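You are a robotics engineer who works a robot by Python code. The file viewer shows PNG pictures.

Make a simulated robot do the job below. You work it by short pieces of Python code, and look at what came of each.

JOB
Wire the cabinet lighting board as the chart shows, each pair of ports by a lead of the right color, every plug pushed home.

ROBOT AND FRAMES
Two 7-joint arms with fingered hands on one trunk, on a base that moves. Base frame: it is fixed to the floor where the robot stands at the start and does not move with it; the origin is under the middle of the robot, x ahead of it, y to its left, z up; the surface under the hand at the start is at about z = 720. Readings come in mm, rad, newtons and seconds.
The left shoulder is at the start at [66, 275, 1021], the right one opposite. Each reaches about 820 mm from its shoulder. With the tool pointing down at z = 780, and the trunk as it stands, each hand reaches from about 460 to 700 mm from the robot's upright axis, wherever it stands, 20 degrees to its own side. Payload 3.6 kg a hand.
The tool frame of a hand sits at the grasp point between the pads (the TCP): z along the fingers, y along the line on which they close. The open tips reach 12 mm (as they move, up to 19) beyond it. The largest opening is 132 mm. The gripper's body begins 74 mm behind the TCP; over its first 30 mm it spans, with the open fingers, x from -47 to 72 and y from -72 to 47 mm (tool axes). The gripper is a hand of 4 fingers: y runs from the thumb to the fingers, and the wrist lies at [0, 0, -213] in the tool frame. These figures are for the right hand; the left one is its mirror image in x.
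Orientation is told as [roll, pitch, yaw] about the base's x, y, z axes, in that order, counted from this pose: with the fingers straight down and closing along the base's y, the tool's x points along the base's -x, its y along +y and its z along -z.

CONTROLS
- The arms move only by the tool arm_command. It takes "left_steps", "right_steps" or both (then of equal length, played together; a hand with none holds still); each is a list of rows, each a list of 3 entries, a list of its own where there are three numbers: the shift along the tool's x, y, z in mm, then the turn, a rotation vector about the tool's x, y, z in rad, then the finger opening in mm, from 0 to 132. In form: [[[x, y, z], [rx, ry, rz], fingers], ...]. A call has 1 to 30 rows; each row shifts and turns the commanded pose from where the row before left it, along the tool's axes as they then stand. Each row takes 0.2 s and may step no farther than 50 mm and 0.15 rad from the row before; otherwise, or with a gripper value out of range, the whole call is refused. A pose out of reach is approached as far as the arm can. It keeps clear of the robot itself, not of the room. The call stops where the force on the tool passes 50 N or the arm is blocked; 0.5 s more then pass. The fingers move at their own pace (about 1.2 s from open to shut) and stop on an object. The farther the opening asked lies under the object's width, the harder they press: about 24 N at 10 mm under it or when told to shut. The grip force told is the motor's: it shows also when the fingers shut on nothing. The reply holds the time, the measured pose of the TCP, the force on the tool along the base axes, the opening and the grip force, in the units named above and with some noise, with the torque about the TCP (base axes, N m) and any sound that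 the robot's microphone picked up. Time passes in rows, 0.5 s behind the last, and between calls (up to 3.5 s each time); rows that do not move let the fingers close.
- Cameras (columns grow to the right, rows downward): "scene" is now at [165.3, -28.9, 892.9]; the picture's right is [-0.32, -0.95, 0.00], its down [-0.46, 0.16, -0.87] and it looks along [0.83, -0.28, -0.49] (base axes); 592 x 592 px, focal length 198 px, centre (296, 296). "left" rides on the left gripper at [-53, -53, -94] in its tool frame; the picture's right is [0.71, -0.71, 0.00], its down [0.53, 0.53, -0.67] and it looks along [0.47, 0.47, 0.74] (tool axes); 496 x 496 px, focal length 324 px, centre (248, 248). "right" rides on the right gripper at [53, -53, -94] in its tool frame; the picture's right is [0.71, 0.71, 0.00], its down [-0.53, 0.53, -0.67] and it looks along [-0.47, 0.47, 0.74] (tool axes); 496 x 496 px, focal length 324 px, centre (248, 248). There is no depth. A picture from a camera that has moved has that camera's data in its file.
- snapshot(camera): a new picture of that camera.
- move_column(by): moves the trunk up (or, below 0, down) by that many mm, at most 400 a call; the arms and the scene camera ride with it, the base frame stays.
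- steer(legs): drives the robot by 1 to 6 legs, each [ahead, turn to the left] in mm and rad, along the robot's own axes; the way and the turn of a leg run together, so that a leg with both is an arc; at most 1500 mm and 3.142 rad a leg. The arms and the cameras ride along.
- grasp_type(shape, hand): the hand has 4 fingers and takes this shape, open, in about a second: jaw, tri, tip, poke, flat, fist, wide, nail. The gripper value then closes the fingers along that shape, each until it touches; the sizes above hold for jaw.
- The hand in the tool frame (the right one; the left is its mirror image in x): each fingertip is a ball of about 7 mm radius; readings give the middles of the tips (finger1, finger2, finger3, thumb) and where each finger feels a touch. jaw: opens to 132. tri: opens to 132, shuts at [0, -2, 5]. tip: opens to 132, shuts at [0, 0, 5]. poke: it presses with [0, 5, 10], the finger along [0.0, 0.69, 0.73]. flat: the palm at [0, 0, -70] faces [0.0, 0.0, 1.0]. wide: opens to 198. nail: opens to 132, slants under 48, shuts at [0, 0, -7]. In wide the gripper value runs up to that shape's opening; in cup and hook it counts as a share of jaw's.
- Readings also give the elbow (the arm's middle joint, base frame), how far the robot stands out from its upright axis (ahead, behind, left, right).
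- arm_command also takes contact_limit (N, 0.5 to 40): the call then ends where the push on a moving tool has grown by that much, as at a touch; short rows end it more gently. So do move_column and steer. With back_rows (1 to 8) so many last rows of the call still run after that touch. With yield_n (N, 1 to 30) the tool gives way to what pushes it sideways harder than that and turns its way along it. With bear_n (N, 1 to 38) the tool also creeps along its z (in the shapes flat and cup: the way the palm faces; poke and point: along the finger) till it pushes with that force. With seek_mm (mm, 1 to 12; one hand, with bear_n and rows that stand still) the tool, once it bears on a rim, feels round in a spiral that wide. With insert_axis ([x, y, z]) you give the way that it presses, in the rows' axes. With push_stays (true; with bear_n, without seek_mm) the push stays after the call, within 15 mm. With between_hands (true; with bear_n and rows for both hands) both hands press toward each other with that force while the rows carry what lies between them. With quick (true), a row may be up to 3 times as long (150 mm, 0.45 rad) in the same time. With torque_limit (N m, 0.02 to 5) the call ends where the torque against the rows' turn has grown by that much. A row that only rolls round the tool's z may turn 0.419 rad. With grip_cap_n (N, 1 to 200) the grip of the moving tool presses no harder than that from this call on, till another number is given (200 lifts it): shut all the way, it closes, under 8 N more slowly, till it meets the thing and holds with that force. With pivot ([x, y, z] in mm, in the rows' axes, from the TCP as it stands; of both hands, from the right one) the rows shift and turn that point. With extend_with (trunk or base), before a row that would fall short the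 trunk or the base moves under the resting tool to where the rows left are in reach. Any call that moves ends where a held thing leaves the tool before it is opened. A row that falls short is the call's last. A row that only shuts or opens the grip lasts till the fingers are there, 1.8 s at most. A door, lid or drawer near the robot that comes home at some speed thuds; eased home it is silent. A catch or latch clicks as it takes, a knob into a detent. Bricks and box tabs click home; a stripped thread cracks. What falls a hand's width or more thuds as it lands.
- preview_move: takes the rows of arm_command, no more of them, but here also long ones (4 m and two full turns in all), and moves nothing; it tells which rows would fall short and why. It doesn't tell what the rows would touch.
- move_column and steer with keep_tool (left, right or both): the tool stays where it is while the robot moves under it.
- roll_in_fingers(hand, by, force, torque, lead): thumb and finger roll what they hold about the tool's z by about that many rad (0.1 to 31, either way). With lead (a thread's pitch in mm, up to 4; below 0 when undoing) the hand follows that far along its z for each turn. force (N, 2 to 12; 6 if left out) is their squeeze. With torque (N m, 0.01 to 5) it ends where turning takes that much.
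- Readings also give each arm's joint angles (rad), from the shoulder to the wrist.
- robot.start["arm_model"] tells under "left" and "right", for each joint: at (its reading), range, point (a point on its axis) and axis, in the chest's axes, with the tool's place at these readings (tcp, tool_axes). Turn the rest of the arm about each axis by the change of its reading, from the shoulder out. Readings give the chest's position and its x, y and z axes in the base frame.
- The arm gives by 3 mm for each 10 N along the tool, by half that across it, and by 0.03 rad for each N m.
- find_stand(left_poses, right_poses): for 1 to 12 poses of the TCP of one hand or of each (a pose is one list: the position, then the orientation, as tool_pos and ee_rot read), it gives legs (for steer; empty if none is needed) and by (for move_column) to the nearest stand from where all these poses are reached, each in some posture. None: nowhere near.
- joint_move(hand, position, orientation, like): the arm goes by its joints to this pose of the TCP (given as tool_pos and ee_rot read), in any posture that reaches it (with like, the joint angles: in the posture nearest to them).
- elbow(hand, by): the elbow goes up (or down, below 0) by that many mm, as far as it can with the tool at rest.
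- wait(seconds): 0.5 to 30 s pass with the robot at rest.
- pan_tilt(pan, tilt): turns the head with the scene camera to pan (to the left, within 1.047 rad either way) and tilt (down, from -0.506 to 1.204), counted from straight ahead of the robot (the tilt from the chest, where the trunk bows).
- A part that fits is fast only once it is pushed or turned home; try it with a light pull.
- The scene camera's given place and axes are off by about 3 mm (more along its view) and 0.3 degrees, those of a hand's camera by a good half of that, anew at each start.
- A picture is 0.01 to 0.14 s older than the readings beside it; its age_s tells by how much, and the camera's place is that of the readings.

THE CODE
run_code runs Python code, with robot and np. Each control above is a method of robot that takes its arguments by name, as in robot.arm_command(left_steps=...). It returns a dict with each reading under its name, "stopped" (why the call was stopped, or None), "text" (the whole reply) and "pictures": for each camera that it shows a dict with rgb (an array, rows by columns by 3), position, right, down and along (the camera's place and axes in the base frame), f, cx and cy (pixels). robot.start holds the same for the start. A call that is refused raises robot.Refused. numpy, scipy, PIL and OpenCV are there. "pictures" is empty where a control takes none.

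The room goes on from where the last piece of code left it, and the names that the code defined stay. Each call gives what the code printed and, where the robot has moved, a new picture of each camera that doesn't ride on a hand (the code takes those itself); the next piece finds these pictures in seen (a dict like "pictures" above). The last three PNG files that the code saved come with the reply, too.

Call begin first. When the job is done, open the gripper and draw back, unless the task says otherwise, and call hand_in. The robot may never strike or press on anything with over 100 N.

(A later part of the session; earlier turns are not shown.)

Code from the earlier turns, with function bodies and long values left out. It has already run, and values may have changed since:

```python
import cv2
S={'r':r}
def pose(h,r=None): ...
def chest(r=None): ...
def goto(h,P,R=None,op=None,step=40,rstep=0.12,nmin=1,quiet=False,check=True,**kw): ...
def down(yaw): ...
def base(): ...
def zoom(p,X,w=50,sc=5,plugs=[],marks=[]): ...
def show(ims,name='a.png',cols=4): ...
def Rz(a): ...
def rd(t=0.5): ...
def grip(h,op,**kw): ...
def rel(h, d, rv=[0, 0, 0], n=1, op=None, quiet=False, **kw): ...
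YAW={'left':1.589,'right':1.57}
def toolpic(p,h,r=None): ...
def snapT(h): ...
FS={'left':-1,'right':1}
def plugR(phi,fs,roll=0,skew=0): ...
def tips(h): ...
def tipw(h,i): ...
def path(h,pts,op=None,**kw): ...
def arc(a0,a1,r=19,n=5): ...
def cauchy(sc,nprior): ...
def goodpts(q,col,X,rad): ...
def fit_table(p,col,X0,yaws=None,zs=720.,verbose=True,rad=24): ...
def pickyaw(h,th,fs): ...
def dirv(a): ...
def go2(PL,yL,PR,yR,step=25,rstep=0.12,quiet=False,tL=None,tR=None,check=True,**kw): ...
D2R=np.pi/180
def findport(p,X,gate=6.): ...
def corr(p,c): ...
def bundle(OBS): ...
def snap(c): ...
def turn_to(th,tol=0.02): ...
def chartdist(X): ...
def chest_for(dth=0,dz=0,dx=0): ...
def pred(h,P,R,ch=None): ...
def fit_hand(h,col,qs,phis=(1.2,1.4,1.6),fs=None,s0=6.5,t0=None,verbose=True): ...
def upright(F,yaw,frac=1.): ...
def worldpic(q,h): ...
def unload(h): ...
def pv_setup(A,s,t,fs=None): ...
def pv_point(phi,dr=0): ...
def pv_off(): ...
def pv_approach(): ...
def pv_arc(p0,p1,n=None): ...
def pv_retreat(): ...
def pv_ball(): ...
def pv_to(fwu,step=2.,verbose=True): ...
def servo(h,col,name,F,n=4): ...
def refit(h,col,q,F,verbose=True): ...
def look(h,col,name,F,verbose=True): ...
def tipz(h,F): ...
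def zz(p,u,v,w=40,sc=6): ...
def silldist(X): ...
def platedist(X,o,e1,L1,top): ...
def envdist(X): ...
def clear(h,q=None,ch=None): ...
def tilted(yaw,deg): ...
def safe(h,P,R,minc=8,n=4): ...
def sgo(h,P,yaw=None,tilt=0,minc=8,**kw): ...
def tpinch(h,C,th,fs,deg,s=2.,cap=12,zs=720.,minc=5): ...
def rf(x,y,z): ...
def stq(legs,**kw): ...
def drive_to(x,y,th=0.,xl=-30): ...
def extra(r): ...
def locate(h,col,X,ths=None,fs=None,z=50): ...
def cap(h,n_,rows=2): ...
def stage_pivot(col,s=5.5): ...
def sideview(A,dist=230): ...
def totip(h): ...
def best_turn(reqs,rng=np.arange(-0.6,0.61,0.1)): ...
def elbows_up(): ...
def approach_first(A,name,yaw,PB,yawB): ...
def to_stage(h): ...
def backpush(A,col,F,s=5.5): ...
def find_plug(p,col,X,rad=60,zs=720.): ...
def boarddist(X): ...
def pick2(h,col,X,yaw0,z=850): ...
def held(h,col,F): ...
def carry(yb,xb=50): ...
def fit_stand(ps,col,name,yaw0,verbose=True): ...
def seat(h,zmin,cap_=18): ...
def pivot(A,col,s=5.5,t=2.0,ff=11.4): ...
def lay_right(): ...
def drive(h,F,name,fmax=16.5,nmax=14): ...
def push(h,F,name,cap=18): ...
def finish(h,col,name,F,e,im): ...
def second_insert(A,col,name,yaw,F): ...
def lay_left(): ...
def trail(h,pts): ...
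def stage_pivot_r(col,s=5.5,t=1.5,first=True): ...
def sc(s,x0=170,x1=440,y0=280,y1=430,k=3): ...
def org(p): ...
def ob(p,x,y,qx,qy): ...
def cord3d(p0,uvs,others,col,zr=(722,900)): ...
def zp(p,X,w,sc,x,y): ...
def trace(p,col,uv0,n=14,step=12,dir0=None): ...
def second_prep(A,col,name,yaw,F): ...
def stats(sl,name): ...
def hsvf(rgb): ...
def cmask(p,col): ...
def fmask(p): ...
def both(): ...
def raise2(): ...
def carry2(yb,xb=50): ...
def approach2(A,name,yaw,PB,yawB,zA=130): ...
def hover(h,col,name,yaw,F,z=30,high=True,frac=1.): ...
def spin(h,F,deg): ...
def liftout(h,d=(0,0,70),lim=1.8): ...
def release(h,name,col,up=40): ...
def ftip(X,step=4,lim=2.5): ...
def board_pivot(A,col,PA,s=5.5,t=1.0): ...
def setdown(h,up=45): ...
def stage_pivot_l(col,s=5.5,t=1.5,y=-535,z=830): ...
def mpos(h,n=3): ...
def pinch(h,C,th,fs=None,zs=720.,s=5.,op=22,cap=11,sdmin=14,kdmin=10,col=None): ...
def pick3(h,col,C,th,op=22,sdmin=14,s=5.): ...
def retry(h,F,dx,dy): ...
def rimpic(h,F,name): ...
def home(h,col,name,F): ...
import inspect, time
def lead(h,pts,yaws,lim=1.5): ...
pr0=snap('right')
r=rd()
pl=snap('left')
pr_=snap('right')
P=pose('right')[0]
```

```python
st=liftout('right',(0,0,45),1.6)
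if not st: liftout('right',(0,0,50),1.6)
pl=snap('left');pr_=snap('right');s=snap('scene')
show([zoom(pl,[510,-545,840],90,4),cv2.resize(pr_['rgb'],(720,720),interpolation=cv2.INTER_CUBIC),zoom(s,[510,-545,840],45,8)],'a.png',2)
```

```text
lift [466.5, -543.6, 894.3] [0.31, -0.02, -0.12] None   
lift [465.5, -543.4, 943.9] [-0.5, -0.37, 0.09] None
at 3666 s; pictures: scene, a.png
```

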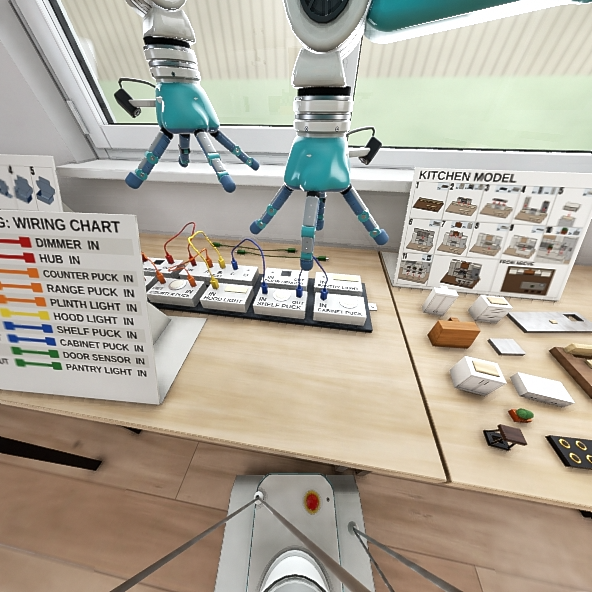

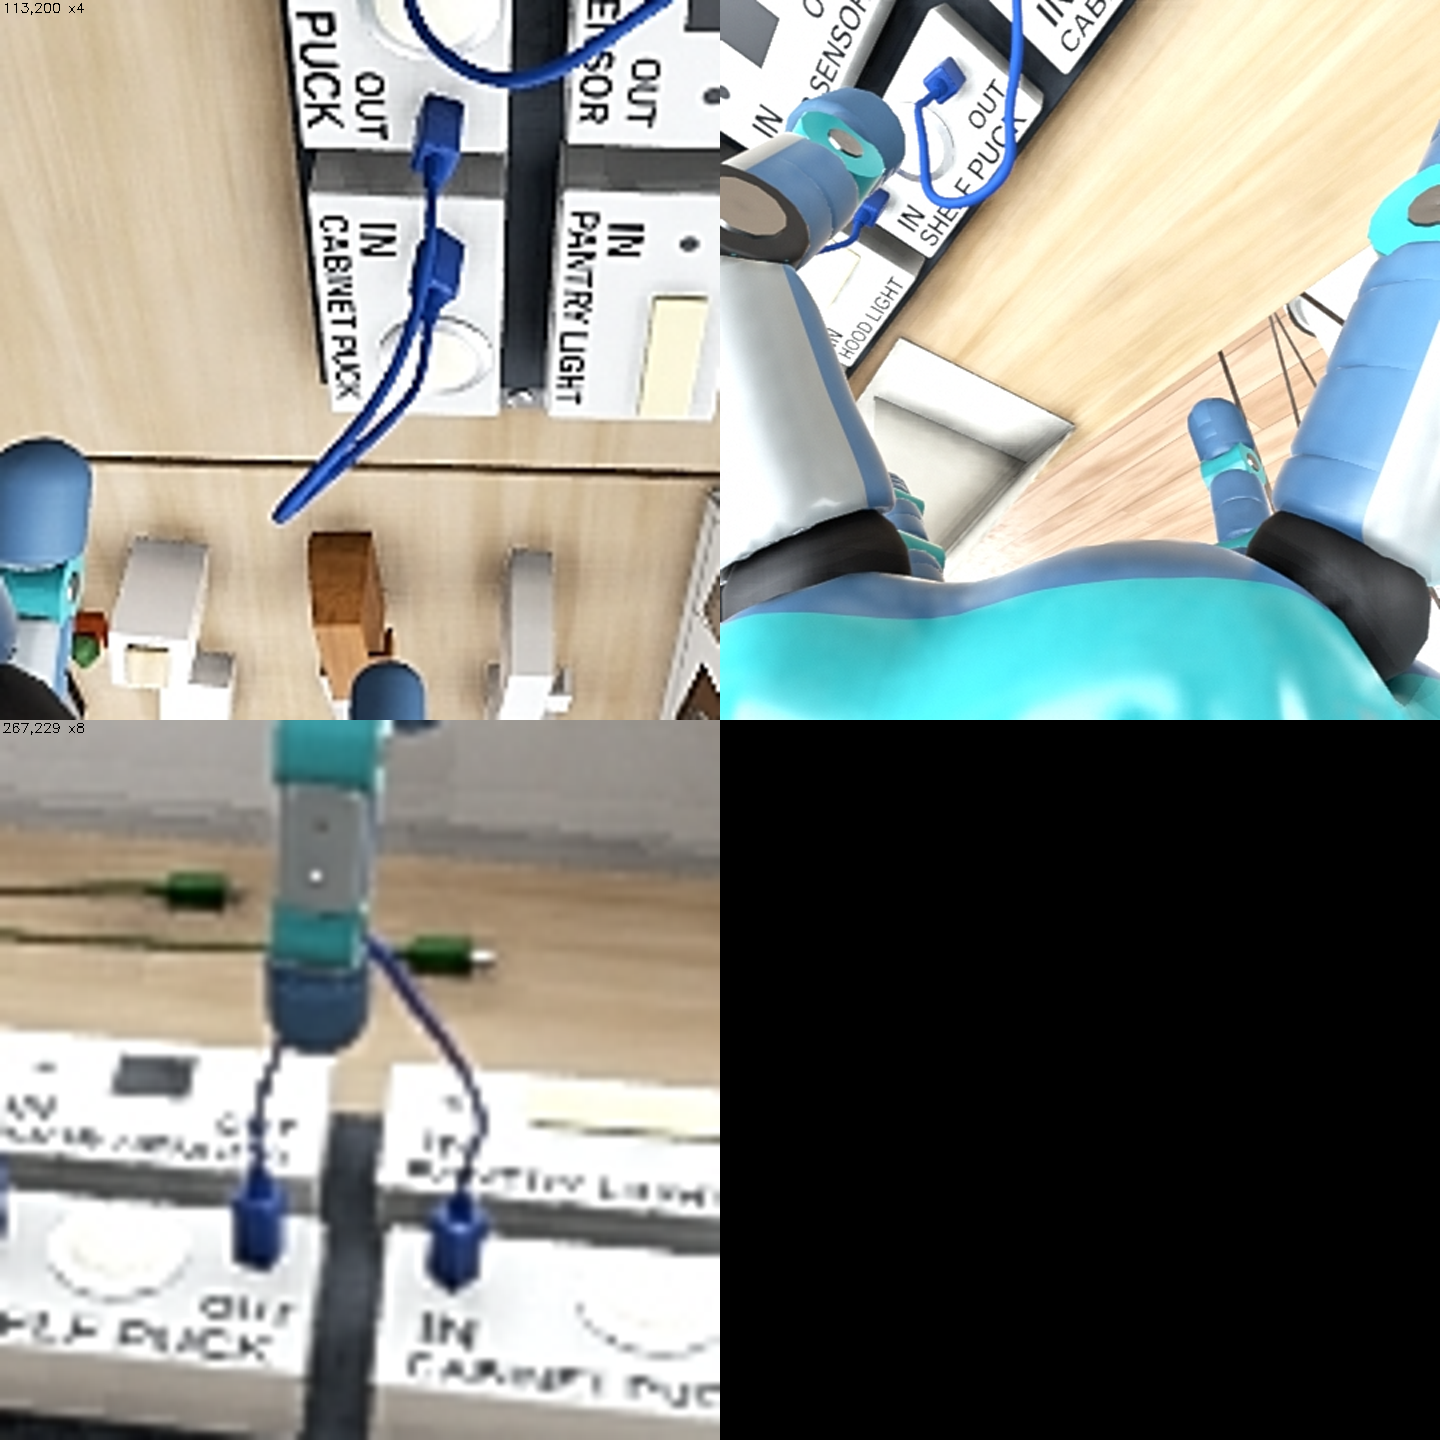

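```python
X1=np.array([577,-413,867.])
sgo('right',[520,-530,975],50*D2R,op=26,step=20)
sgo('left',[565,-300,1070],None,step=20);sgo('left',[565,-220,1070],None,step=20)
print(pred('right',X1,down(45*D2R)),pred('right',[515,-375,785],down(35*D2R)))
best_turn([('right',X1,down(45*D2R)),('right',np.array([515,-375,785.]),down(35*D2R)),('left',np.array([565,-220,1040.]),down(135*D2R))])
```

```text
right [521.1, -528.5, 974.2] pred (149, 'fing') now (195, 'hand')
left [563.9, -301.5, 1070.4] pred (61, 'fing') now (109, 'fing')
left [564.4, -219.1, 1071.8] pred (109, 'fing') now (109, 'fing')
((126, 'hand'), 37.0, 0.19) ((69, 'hand'), 42.0, 0.23)
turn 0.3 [((132, 'hand'), 0.0, 0.68), ((59, 'hand'), 0.0, 0.45), ((78, 'fing'), 8.4, 0.19)]
Traceback (most recent call last):
  File "code280", line 5, in <module>
    best_turn([('right',X1,down(45*D2R)),('right',np.array([515,-375,785.]),down(35*D2R)),('left',np.array([565,-220,1040.]),down(135*D2R))])
    ~~~~~~~~~^^^^^^^^^^^^^^^^^^^^^^^^^^^^^^^^^^^^^^^^^^^^^^^^^^^^^^^^^^^^^^^^^^^^^^^^^^^^^^^^^^^^^^^^^^^^^^^^^^^^^^^^^^^^^^^^^^^^^^^^^^^^^^^^
  File "code65", line 10, in best_turn
    if abs(best[1])>0.04: stq([[0,best[1]]],keep_tool='both')
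                          ~~~^^^^^^^^^^^^^^^^^^^^^^^^^^^^^^^^
  File "code57", line 6, in stq
    if r['stopped']: raise RuntimeError('STEER STOP '+r['stopped']+str(base()))
                     ^^^^^^^^^^^^^^^^^^^^^^^^^^^^^^^^^^^^^^^^^^^^^^^^^^^^^^^^^^
RuntimeError: STEER STOP stopped in leg 1: the robot was blocked (the scanner: something stands in the base's way); the commanded pose is now the measured one[  19.6   -565.2      0.147]
at 3674 s; pictures: scene
```

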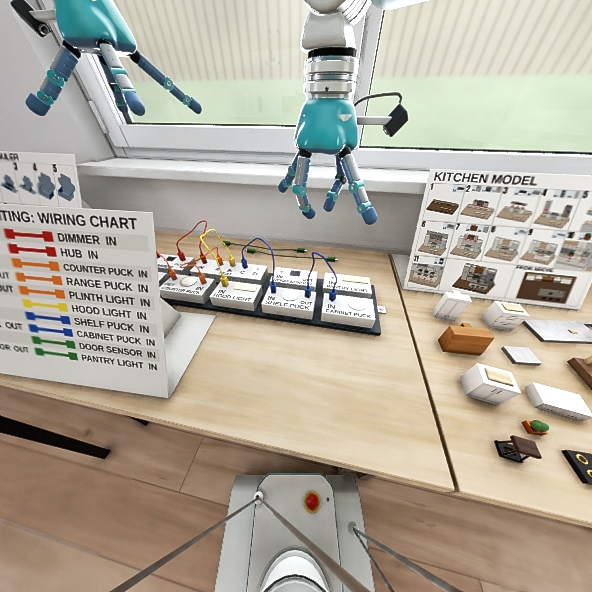

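```python
rd();print(S['r']['left_mean force'],S['r']['right_mean force'])
stq([[0,-0.1]])
sgo('right',rf(480,-60,1100),45*D2R,step=25)
sgo('left',rf(480,230,1130),135*D2R,step=25)
elbows_up()
drive_to(50,-400)
print(clear('left'),clear('right'),pred('right',X1,down(45*D2R)),pred('right',[515,-375,785],down(35*D2R)))
```

```text
[-0.09, 0.19, 0.0] [-0.32, 0.09, -0.21]
right [505.7, -592.6, 1100.2] pred (227, 'fing') now (276, 'fing')
left [490.3, -301.2, 1129.1] pred (127, 'fing') now (151, 'fing')
elbows [292.4, -90.6, 1295.7] [388.7, -854.2, 1277.7]
base [  47.4   -380.4     -0.016]
(154, 'fing') (176, 'fing') ((132, 'hand'), 0.0, 0.86) ((59, 'hand'), 0.0, 0.92)
at 3693 s; pictures: scene
```

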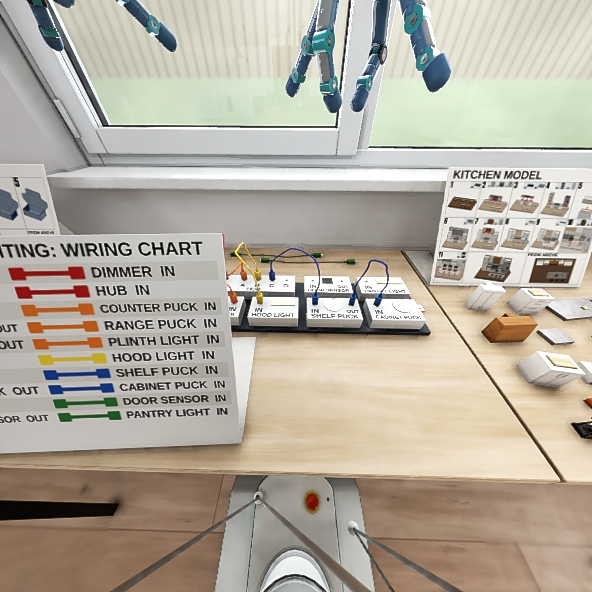

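```python
sgo('left',[575,-190,1040],135*D2R,step=25)
sgo('right',X1+[0,0,110],45*D2R,step=25)
sgo('right',X1+[0,0,40],42*D2R,step=15);rd()
pl=snap('left');pr_=snap('right');s=snap('scene')
show([zoom(pl,X1,90,4,[],[X1]),zoom(pr_,X1,120,3,[],[X1]),zoom(s,X1,60,6,[],[X1]),pl['rgb']],'a.png',2)
```

```text
left [577.6, -189.9, 1040.8] pred (91, 'fing') now (93, 'fing')
right [581.7, -412.5, 977.6] pred (143, 'hand') now (145, 'hand')
right [575.4, -410.8, 906.5] pred (132, 'hand') now (129, 'hand')
at 3698 s; pictures: scene, a.png
```

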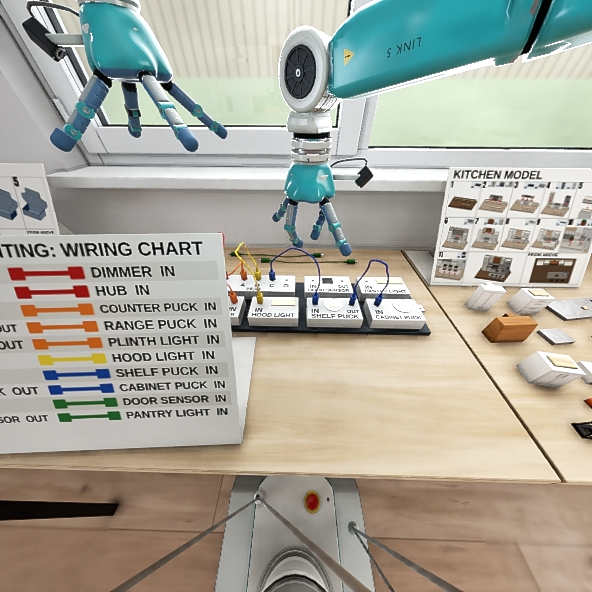

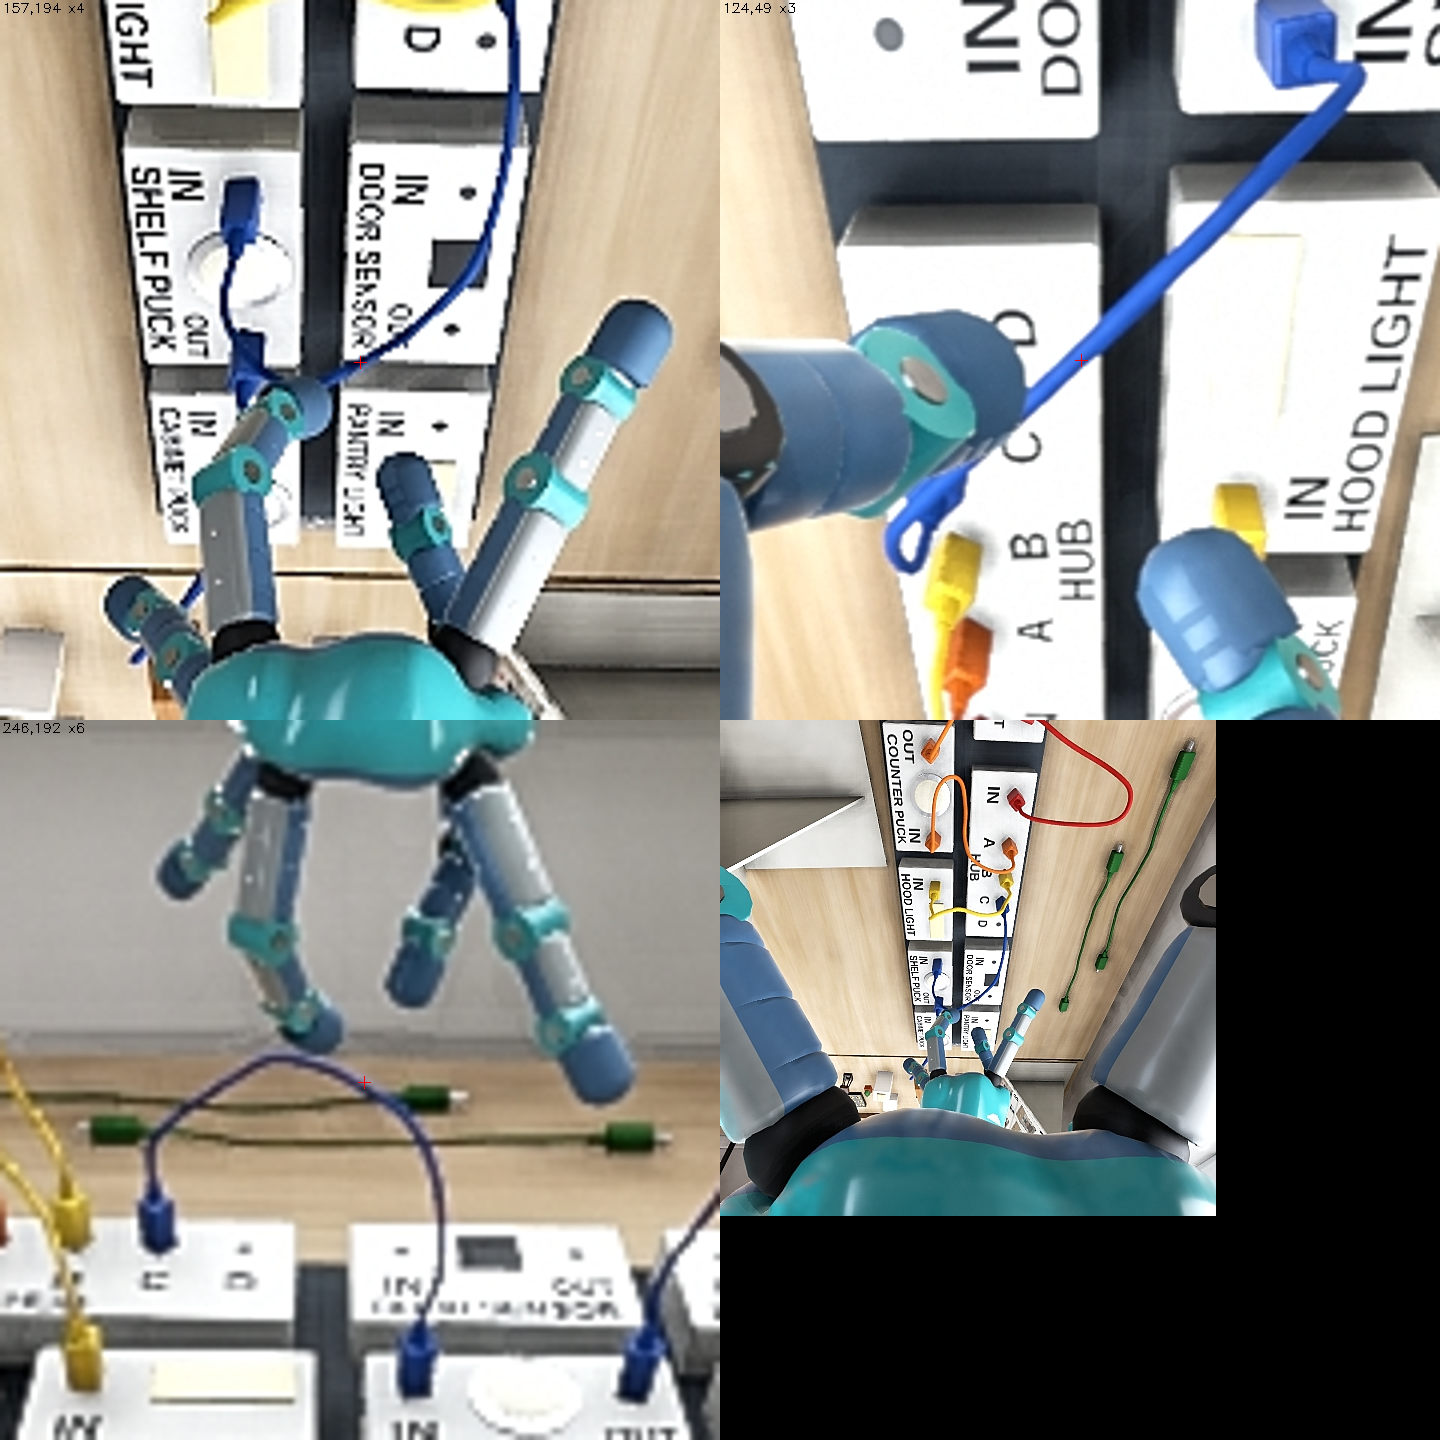

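```python
r=goto('right',X1+[0,0,5],down(42*D2R),step=5,contact_limit=2,quiet=True);rd()
r=grip('right',0,grip_cap_n=2,n=4)
pts=[[556,-398,868],[535,-382,850],[520,-370,822],[514,-365,795]]
for P,y in zip(pts,[38,33,28,25]): print(pred('right',P,down(y*D2R)))
lead('right',pts,[38,33,28,25])
pl=snap('left');pr_=snap('right');s=snap('scene')
show([zoom(pl,[560,-365,820],90,4),cv2.resize(pr_['rgb'],(720,720)),zoom(s,[560,-365,820],60,6)],'a.png',2)
```

```text
right pos [576.4, -414.2, 871.9] rot [0.001, -0.003, 0.733] F [-0.4, -0.1, 0.9] op 0.1 gf 2.2 elb [389.7, -628.4, 1153.5] stop None
  tips [[91.1, 0.1, -4.4], [0.2, 5.1, 9.3], [-89.4, 0.0, -3.8], [-0.5, -6.8, 8.0]] None
((106, 'hand'), 0.0, 0.99)
((79, 'hand'), 0.0, 1.03)
((60, 'hand'), 0.0, 1.01)
((53, 'hand'), 0.0, 0.94)
[556.0, -398.5, 868.1] [-0.05, -0.14, 0.15] 0.1  
[535.1, -383.4, 850.4] [-0.31, 0.39, 0.37] 0.1  
[519.9, -369.8, 821.0] [0.47, -0.04, 0.17] 0.1  
[513.5, -363.7, 795.9] [0.09, -0.09, 0.13] 0.1
at 3712 s; pictures: scene, a.png
```

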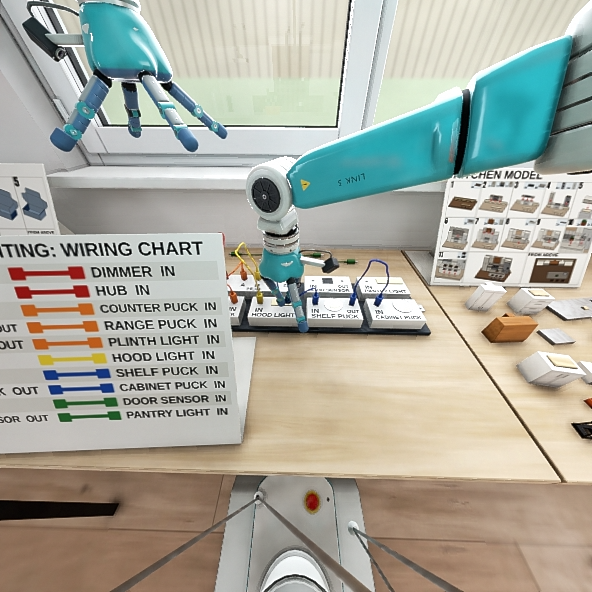

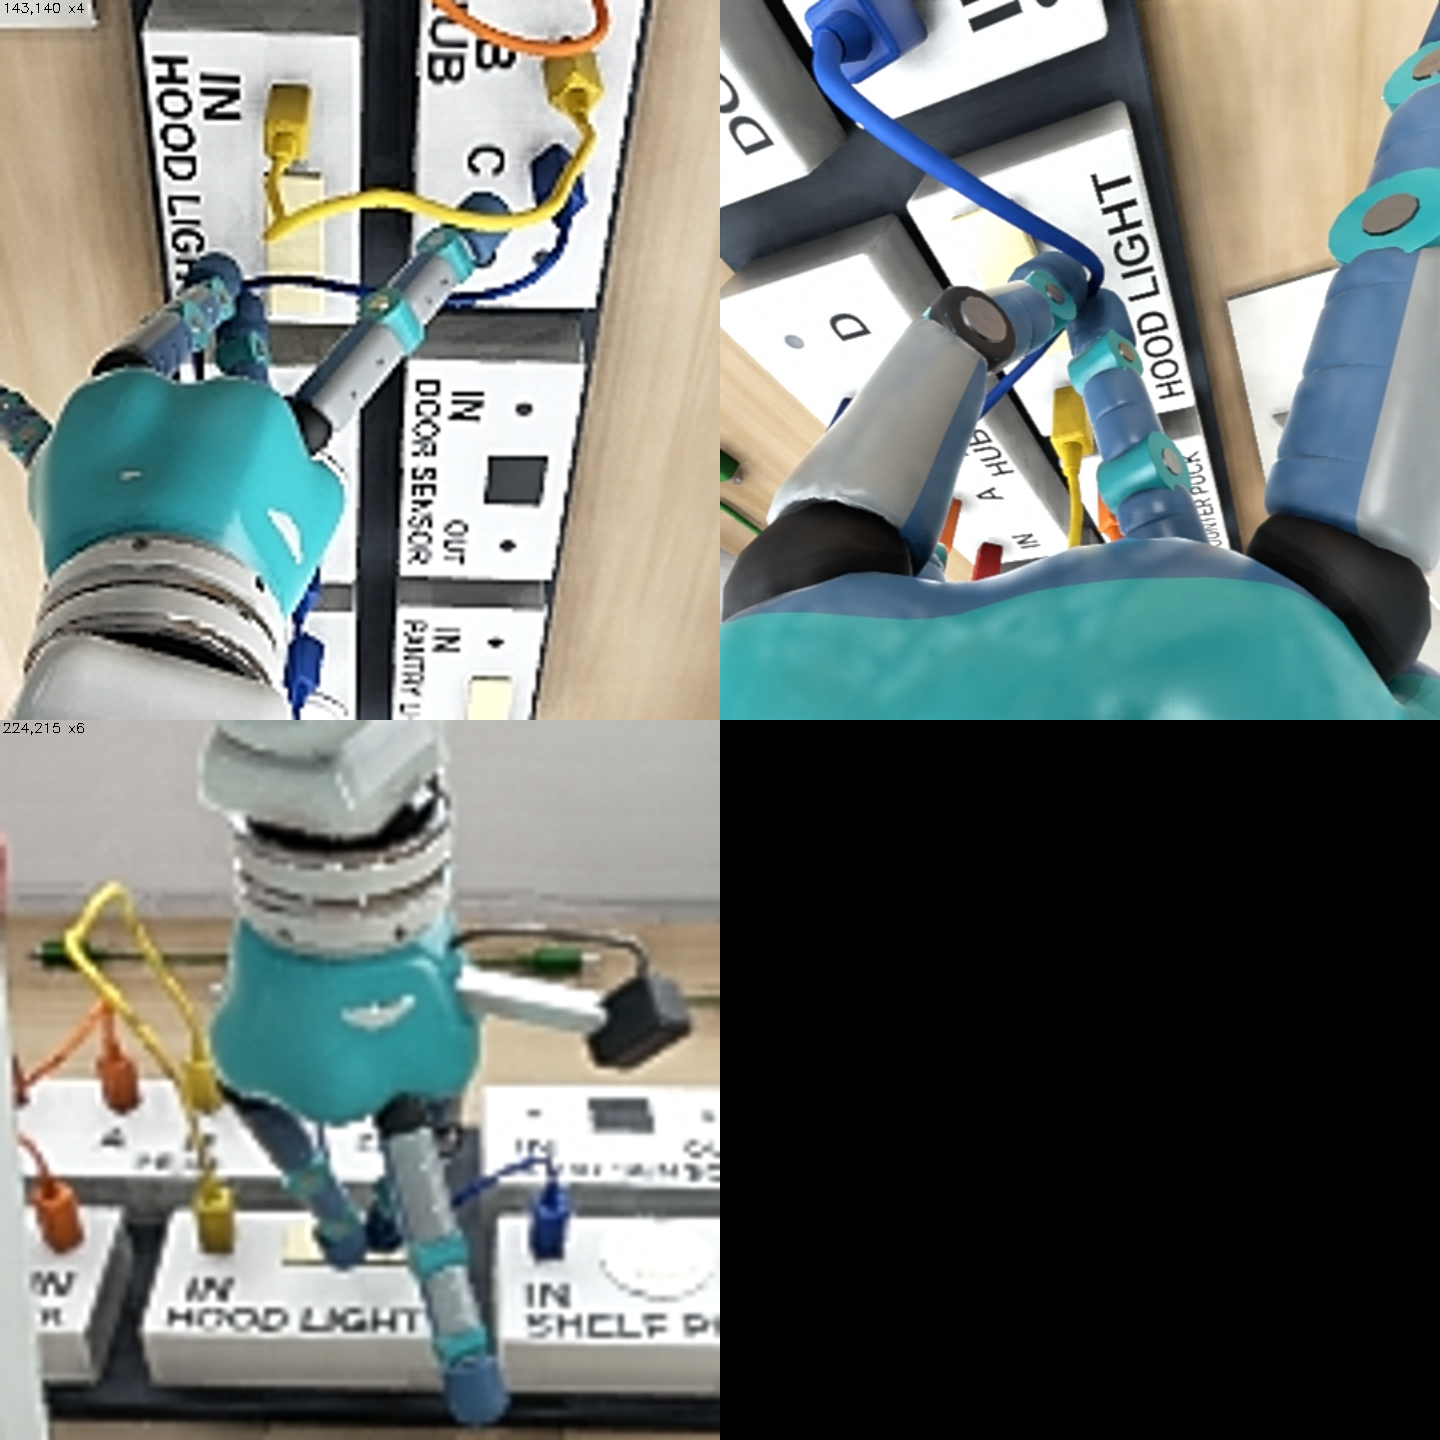

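```python
lead('right',[[511,-358,785]],[22])
rd(2)
lead('right',[[522,-362,822]],[22])
grip('right',50,n=3);r=grip('right',100,n=3);print(r.get('heard'));r=rd();print(r['right_mean force'],clear('right'))
pl=snap('left');pr_=snap('right');s=snap('scene')
show([zoom(pl,[560,-365,820],90,4),cv2.resize(pr_['rgb'],(720,720)),zoom(s,[560,-365,820],60,6)],'a.png',2)
```

```text
[512.3, -357.5, 785.7] [0.23, -0.17, 0.45] 0.1  
[521.2, -362.4, 819.7] [-0.27, 0.1, 0.3] 0.1  
right pos [521.1, -362.4, 819.6] rot [0.003, 0.0, 0.388] F [0.1, -0.4, -0.7] op 50.6 gf 0.2 elb [375.8, -601.7, 1123.0] stop None
  tips [[91.2, 0.3, -5.4], [-0.3, 32.4, 4.2], [-91.0, 0.5, -4.1], [0.1, -32.0, 4.9]] None
right pos [521.1, -362.4, 819.6] rot [0.003, 0.0, 0.388] F [0.5, 0.6, 0.8] op 98.4 gf 0.2 elb [375.8, -601.7, 1123.0] stop None
  tips [[92.2, 0.2, -5.8], [-0.1, 56.6, 5.6], [-91.0, 0.5, -4.1], [-0.1, -57.2, 5.9]] None
None
[-0.32, -0.05, 0.0] (58, 'hand')
at 3722 s; pictures: scene, a.png
```

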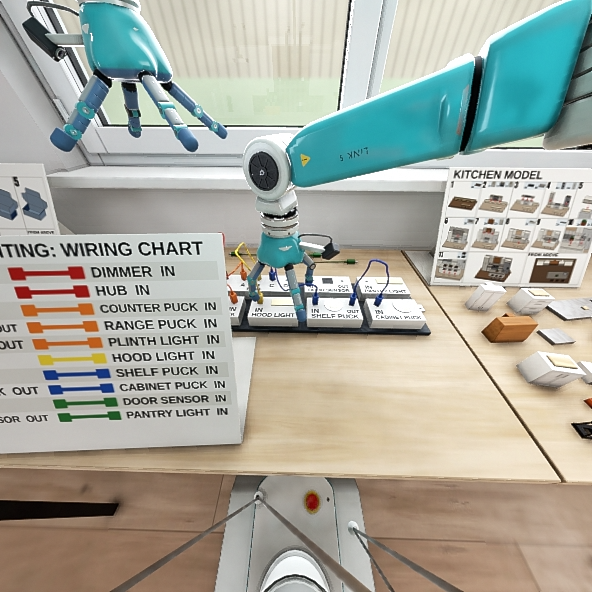

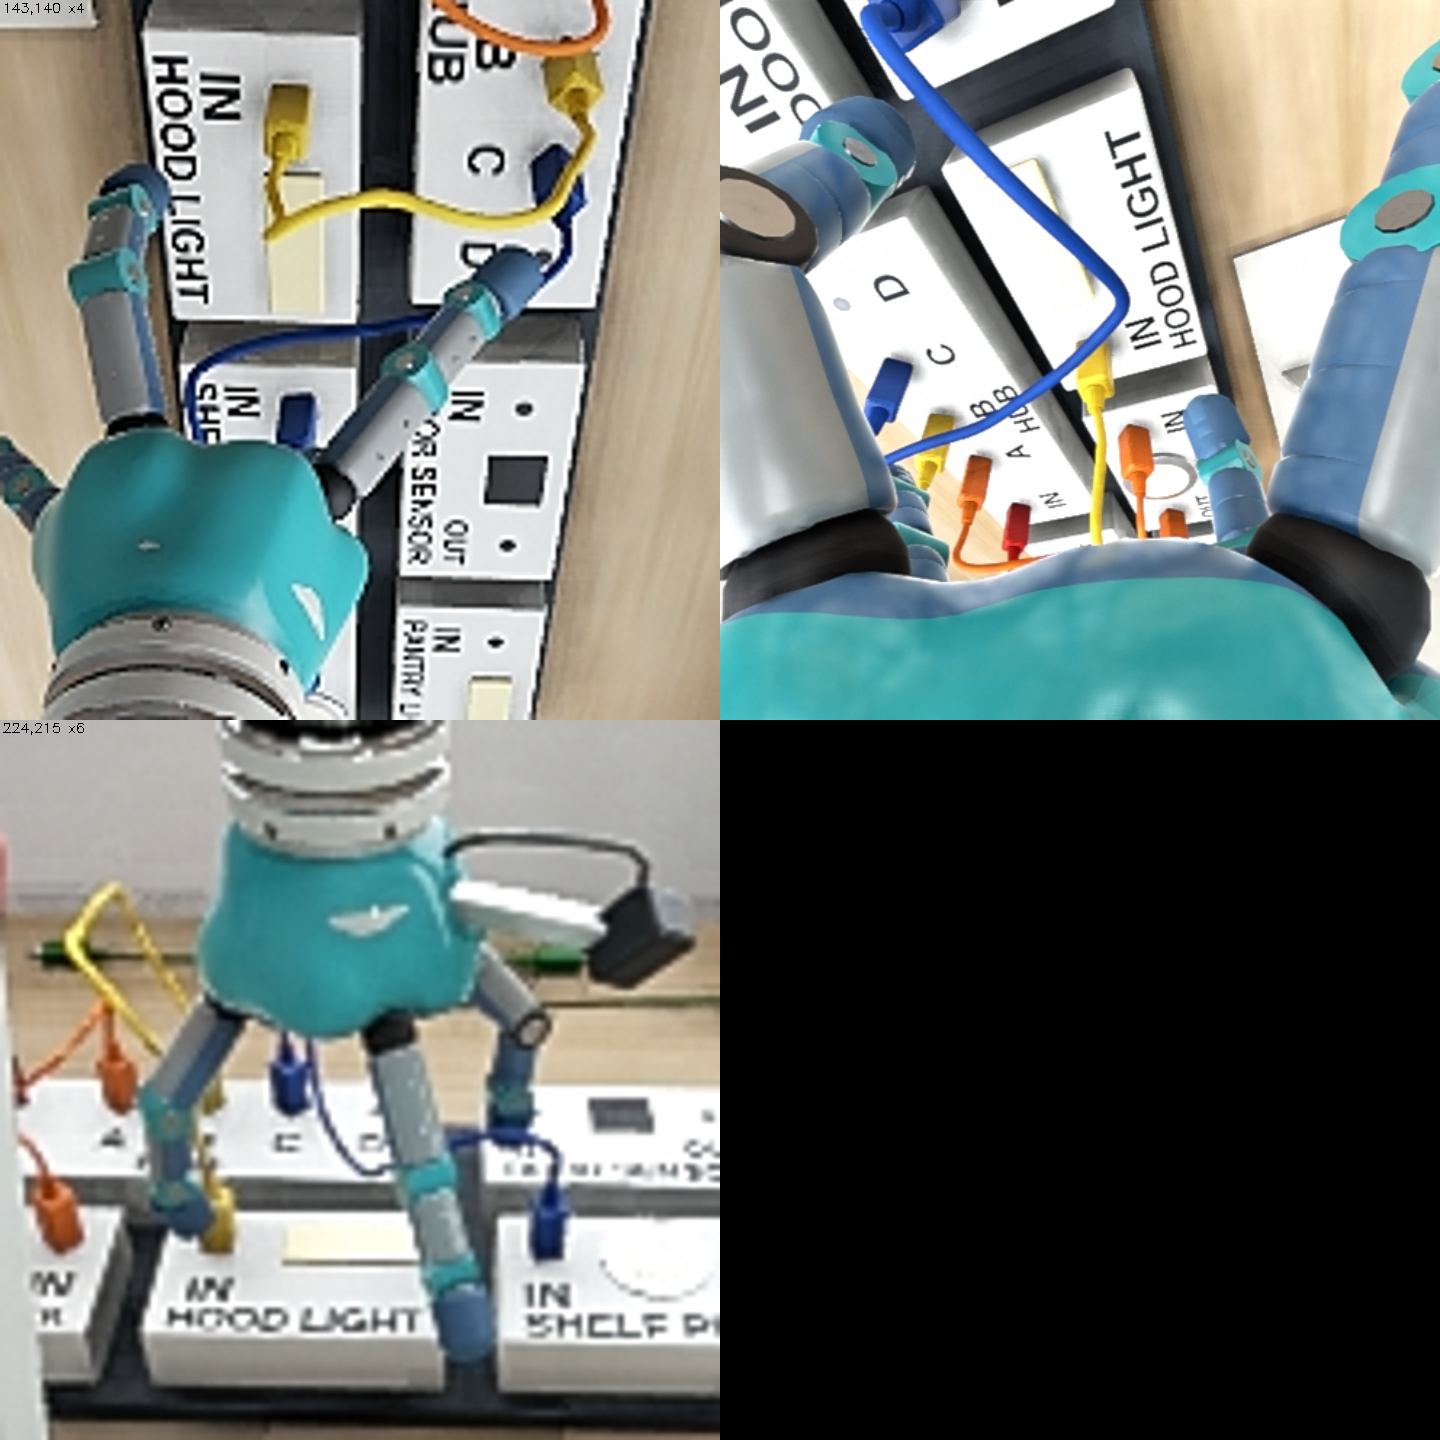

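```python
print(pred('right',[535,-370,930],down(22*D2R)))
st=liftout('right',(4,-3,45),1.6)
V=[snap('right')]
if not st: liftout('right',(25,-10,60),1.6)
V.append(snap('right'))
sgo('right',[570,-440,980],45*D2R,op=26,step=20);rd()
V+= [snap('right'),snap('left'),snap('scene')]
show([v['rgb'] for v in V[:4]]+[zoom(V[4],[560,-365,820],62,4)],'a.png',3)
```

```text
((74, 'hand'), 0.0, 1.12)
lift [526.5, -366.5, 865.3] [-0.29, 0.46, 0.13] None   
lift [549.8, -373.5, 924.3] [0.33, -0.28, 0.05] None   
right [568.9, -440.7, 983.3] pred (102, 'fing') now (155, 'hand')
at 3731 s; pictures: scene, a.png
```

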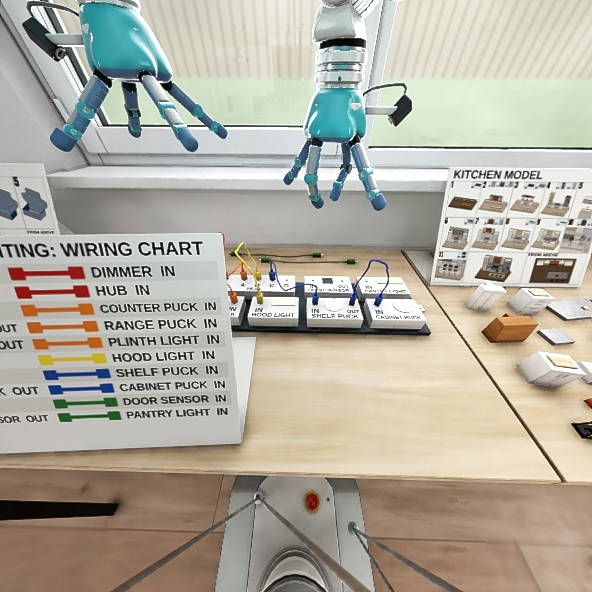

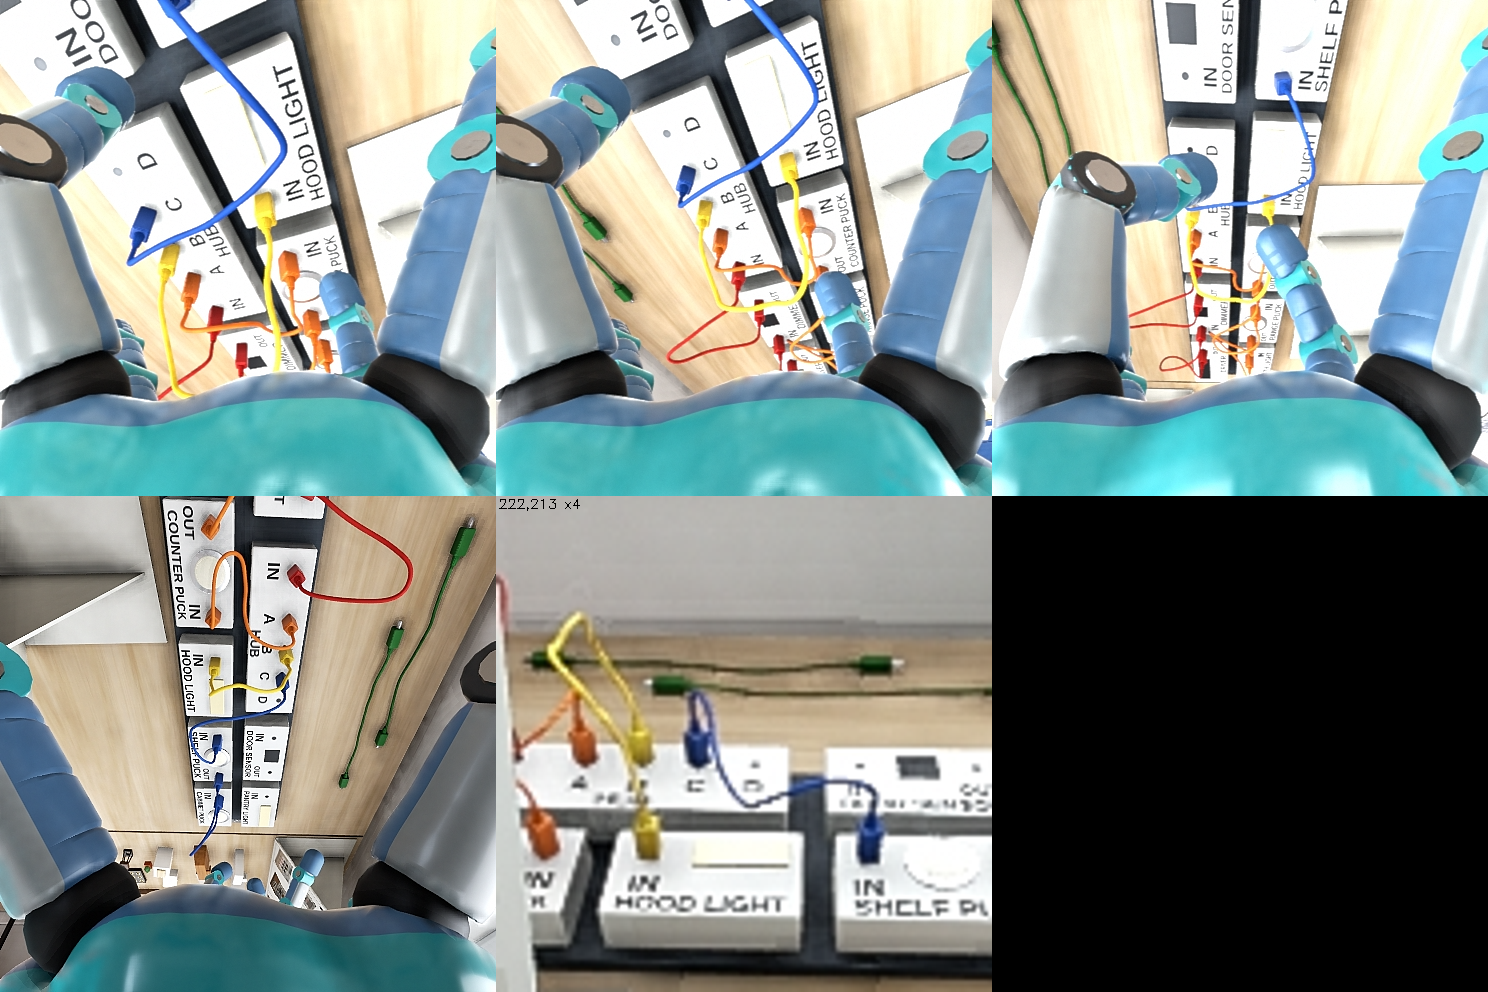

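```python
p0=V[1]
t1=trace(p0,'blue',(188,205),n=18,step=14,dir0=-0.5)
print('loop1');L1=cord3d(p0,t1,[V[0],V[2],V[3],V[4]],'blue',zr=(785,900))
t2=trace(p0,'yellow',(207,235),n=20,step=12,dir0=1.5)
print('yellow');LY=cord3d(p0,t2,[V[0],V[2],V[3],V[4]],'yellow',zr=(785,900))
for X in [(771,-292),(761,-577),(812,-183),(803,-467)]:
    Xf=find_plug(V[3],'green',np.r_[X,726],rad=35);print(X,Xf)
    if Xf is not None: fit_table(V[3],'green',Xf)
m=cmask(V[3],'green');show([V[3]['rgb'],np.dstack([m*255]*3).astype(np.uint8),V[2]['rgb'],np.dstack([cmask(V[1],'green')*255]*3).astype(np.uint8)])
```

```text
loop1
(188, 205) [ 614.6 -332.9  820.5] 3.5
(199, 196) [ 601.5 -339.4  825.5] 3.1
(211, 189) [ 591.5 -340.7  824. ] 2.8
(223, 182) [ 581.3 -342.2  824. ] 1.3
(235, 175) [ 570.6 -345.1  827. ] 1.5
(248, 170) [ 561.1 -345.4  827. ] -1.8
(260, 163) [ 551.6 -347.5  828.5] -3.1
(271, 154) [ 543.5 -349.3  825.5] -2.6
(282, 146) [ 534.9 -351.9  826.5] -1.2
(293, 136) [ 527.2 -355.2  826. ] 1.9
(302, 126) [ 520.  -358.1  824. ] 3.1
(312, 116) [ 512.9 -361.1  822.5] 3.4
(319, 104) [ 507.2 -366.6  823.5] 3.1
(319, 90) [ 505.4 -375.3  827.5] 3.2
(313, 77) [ 507.1 -384.   831.5] -0.6
(306, 65) [ 509.2 -391.3  832.5] -4.2
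(298, 54) [ 511.5 -398.1  833.5] -4.1
(290, 43) [ 513.9 -404.   831.5] -3.5
(282, 31) [ 515.6 -409.4  827.5] 0.9
yellow
(207, 235) [ 623.9 -288.9  802. ] 0.4
(205, 247) [ 625.1 -287.9  816. ] -2.4
(208, 258) [ 623.2 -283.4  826.5] -3.1
(212, 270) [ 621.4 -278.1  835.5] -2.7
(215, 281) [ 618.1 -276.6  848. ] -2.7
(220, 292) [ 613.7 -275.6  860. ] -0.2
(223, 304) [ 610.8 -274.4  871. ] -1.5
(234, 309) [ 601.2 -275.7  879.5] -0.2
(246, 309) [ 592.6 -274.4  881.5] 6.0
(258, 309) [ 584.6 -272.1  881.5] 5.7
(269, 305) [ 576.8 -270.   879.5] 2.7
(281, 303) [ 568.5 -269.1  879. ] 2.9
(293, 302) [ 559.9 -269.8  882. ] 3.6
(303, 296) [ 551.8 -272.8  881.5] 3.5
(307, 285) [ 547.1 -276.9  876.5] -1.6
(310, 273) [ 543.  -282.7  872.5] -1.6
(311, 261) [ 540.2 -286.6  866. ] -1.1
(309, 250) [ 539.7 -291.8  860. ] 4.9
(305, 238) [ 540.3 -295.5  852. ] 3.2
(302, 227) [ 539.9 -300.7  845.5] 5.4
(301, 215) [ 538.6 -305.5  838.5] 2.2
(771, -292) [ 771.527 -293.198  726.   ]
green at 771.5 -294.5 dir 86.0 score 60/127
(761, -577) [ 759.496 -577.189  726.   ]
green at 759.1 -572.6 dir -89.8 score 33/46
(812, -183) [ 812.639 -186.277  726.   ]
green at 812.5 -184.3 dir 86.9 score 88/112
(803, -467) [ 801.633 -468.193  726.   ]
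green at 801.2 -465.8 dir -90.2 score 42/87
at 3731 s; pictures: a.png
```

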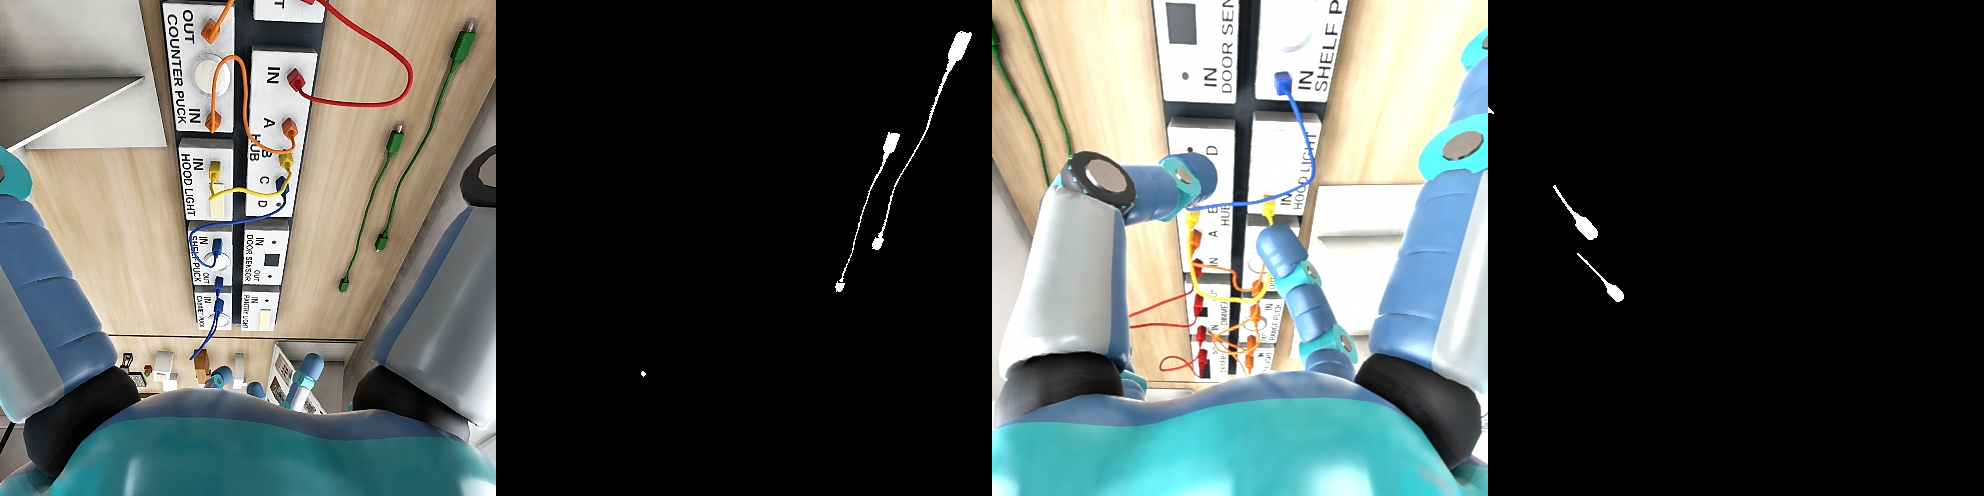

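```python
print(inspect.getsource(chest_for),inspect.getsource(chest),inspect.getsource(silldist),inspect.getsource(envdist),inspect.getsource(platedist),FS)
print(chest())
def chest_at(x,y,th,dz=0):
    b=base();c,Rc=chest();Q=Rz(th-b[2]);return np.r_[x,y,dz]+Q@(c-np.r_[b[:2],0]),Q@Rc
for bx,by,bt in [(47,-380,0.3),(60,-330,0.45),(60,-270,0.45),(60,-230,0.45),(60,-200,0.45),(60,-270,0.6),(60,-200,0.6)]:
    ch=chest_at(bx,by,bt)
    print((bx,by,bt),[pred('right',[771,-299,733],tilted(86*D2R,t),ch) for t in (0,4,8)],[pred('right',[801,-461,733],tilted(90*D2R,t),ch) for t in (13,)],[pred('right',[812,-188,733],tilted(87*D2R,t),ch) for t in (13,)])
```

```text
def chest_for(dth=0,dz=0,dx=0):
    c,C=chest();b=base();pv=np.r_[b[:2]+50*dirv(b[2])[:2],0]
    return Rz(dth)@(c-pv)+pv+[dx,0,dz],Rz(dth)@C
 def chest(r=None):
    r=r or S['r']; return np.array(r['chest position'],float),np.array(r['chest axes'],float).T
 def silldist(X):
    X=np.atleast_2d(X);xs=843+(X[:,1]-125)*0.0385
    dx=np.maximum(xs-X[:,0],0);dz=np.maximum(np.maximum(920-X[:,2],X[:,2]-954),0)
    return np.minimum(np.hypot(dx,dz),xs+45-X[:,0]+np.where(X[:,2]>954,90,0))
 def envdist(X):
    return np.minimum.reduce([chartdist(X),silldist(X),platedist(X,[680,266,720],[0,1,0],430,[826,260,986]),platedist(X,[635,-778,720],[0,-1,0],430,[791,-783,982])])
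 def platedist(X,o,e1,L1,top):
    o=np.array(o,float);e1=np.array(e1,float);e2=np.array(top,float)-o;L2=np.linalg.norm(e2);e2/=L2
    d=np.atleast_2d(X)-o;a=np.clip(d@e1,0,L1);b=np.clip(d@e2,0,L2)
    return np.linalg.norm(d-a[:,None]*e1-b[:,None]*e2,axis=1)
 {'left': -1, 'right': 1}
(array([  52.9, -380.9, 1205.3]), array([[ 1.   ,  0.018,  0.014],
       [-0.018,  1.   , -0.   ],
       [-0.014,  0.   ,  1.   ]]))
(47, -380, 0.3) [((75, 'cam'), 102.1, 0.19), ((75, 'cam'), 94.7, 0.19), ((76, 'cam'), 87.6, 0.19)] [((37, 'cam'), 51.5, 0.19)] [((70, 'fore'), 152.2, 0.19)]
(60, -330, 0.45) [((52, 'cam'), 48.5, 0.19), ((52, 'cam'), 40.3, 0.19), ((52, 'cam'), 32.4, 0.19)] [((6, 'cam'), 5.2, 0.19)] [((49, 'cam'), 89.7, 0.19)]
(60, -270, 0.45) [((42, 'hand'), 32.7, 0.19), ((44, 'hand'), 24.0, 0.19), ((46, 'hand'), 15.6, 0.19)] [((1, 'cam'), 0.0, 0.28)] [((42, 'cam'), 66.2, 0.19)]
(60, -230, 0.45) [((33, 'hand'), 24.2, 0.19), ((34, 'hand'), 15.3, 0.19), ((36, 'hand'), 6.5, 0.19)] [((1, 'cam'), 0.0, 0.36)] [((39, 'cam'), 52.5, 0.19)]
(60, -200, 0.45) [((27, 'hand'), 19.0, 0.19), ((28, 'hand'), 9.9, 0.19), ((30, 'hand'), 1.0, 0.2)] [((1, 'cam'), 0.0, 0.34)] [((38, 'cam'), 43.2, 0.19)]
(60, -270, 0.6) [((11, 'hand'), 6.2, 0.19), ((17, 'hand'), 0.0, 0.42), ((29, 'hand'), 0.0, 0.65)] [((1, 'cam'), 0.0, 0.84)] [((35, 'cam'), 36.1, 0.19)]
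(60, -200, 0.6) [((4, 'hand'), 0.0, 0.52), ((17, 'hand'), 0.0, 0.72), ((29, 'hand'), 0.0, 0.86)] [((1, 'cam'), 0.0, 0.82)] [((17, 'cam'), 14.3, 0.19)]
at 3731 s; pictures: none, as the robot has not moved
```

```python
sgo('left',rf(450,260,1200),110*D2R,step=25)
sgo('left',rf(330,330,1270),90*D2R,step=25)
sgo('right',rf(480,-140,1130),55*D2R,step=25)
elbows_up()
drive_to(60,-245,0.6)
print(clear('left'),clear('right'),YAW,[pred('right',[771,-299,733],tilted(86*D2R,t)) for t in (0,4,8)],pred('right',[735,-340,1000],tilted(86*D2R,6)))
```

```text
left [502.6, -128.4, 1197.8] pred (112, 'fing') now (221, 'fing')
left [380.6, -56.2, 1270.3] pred (237, 'fing') now (297, 'fing')
right [523.4, -526.4, 1127.5] pred (173, 'fing') now (242, 'fing')
elbows [223.1, 153.0, 1363.8] [375.1, -768.5, 1289.9]
base [  66.5   -221.6      0.583]
(359, 'fing') (154, 'fing') {'left': np.float64(2.1697963267948968), 'right': np.float64(1.558931088596882)} [((4, 'hand'), 0.0, 0.37), ((17, 'hand'), 0.0, 0.64), ((29, 'hand'), 0.0, 0.79)] ((68, 'fing'), 0.0, 1.56)
at 3754 s; pictures: scene
```

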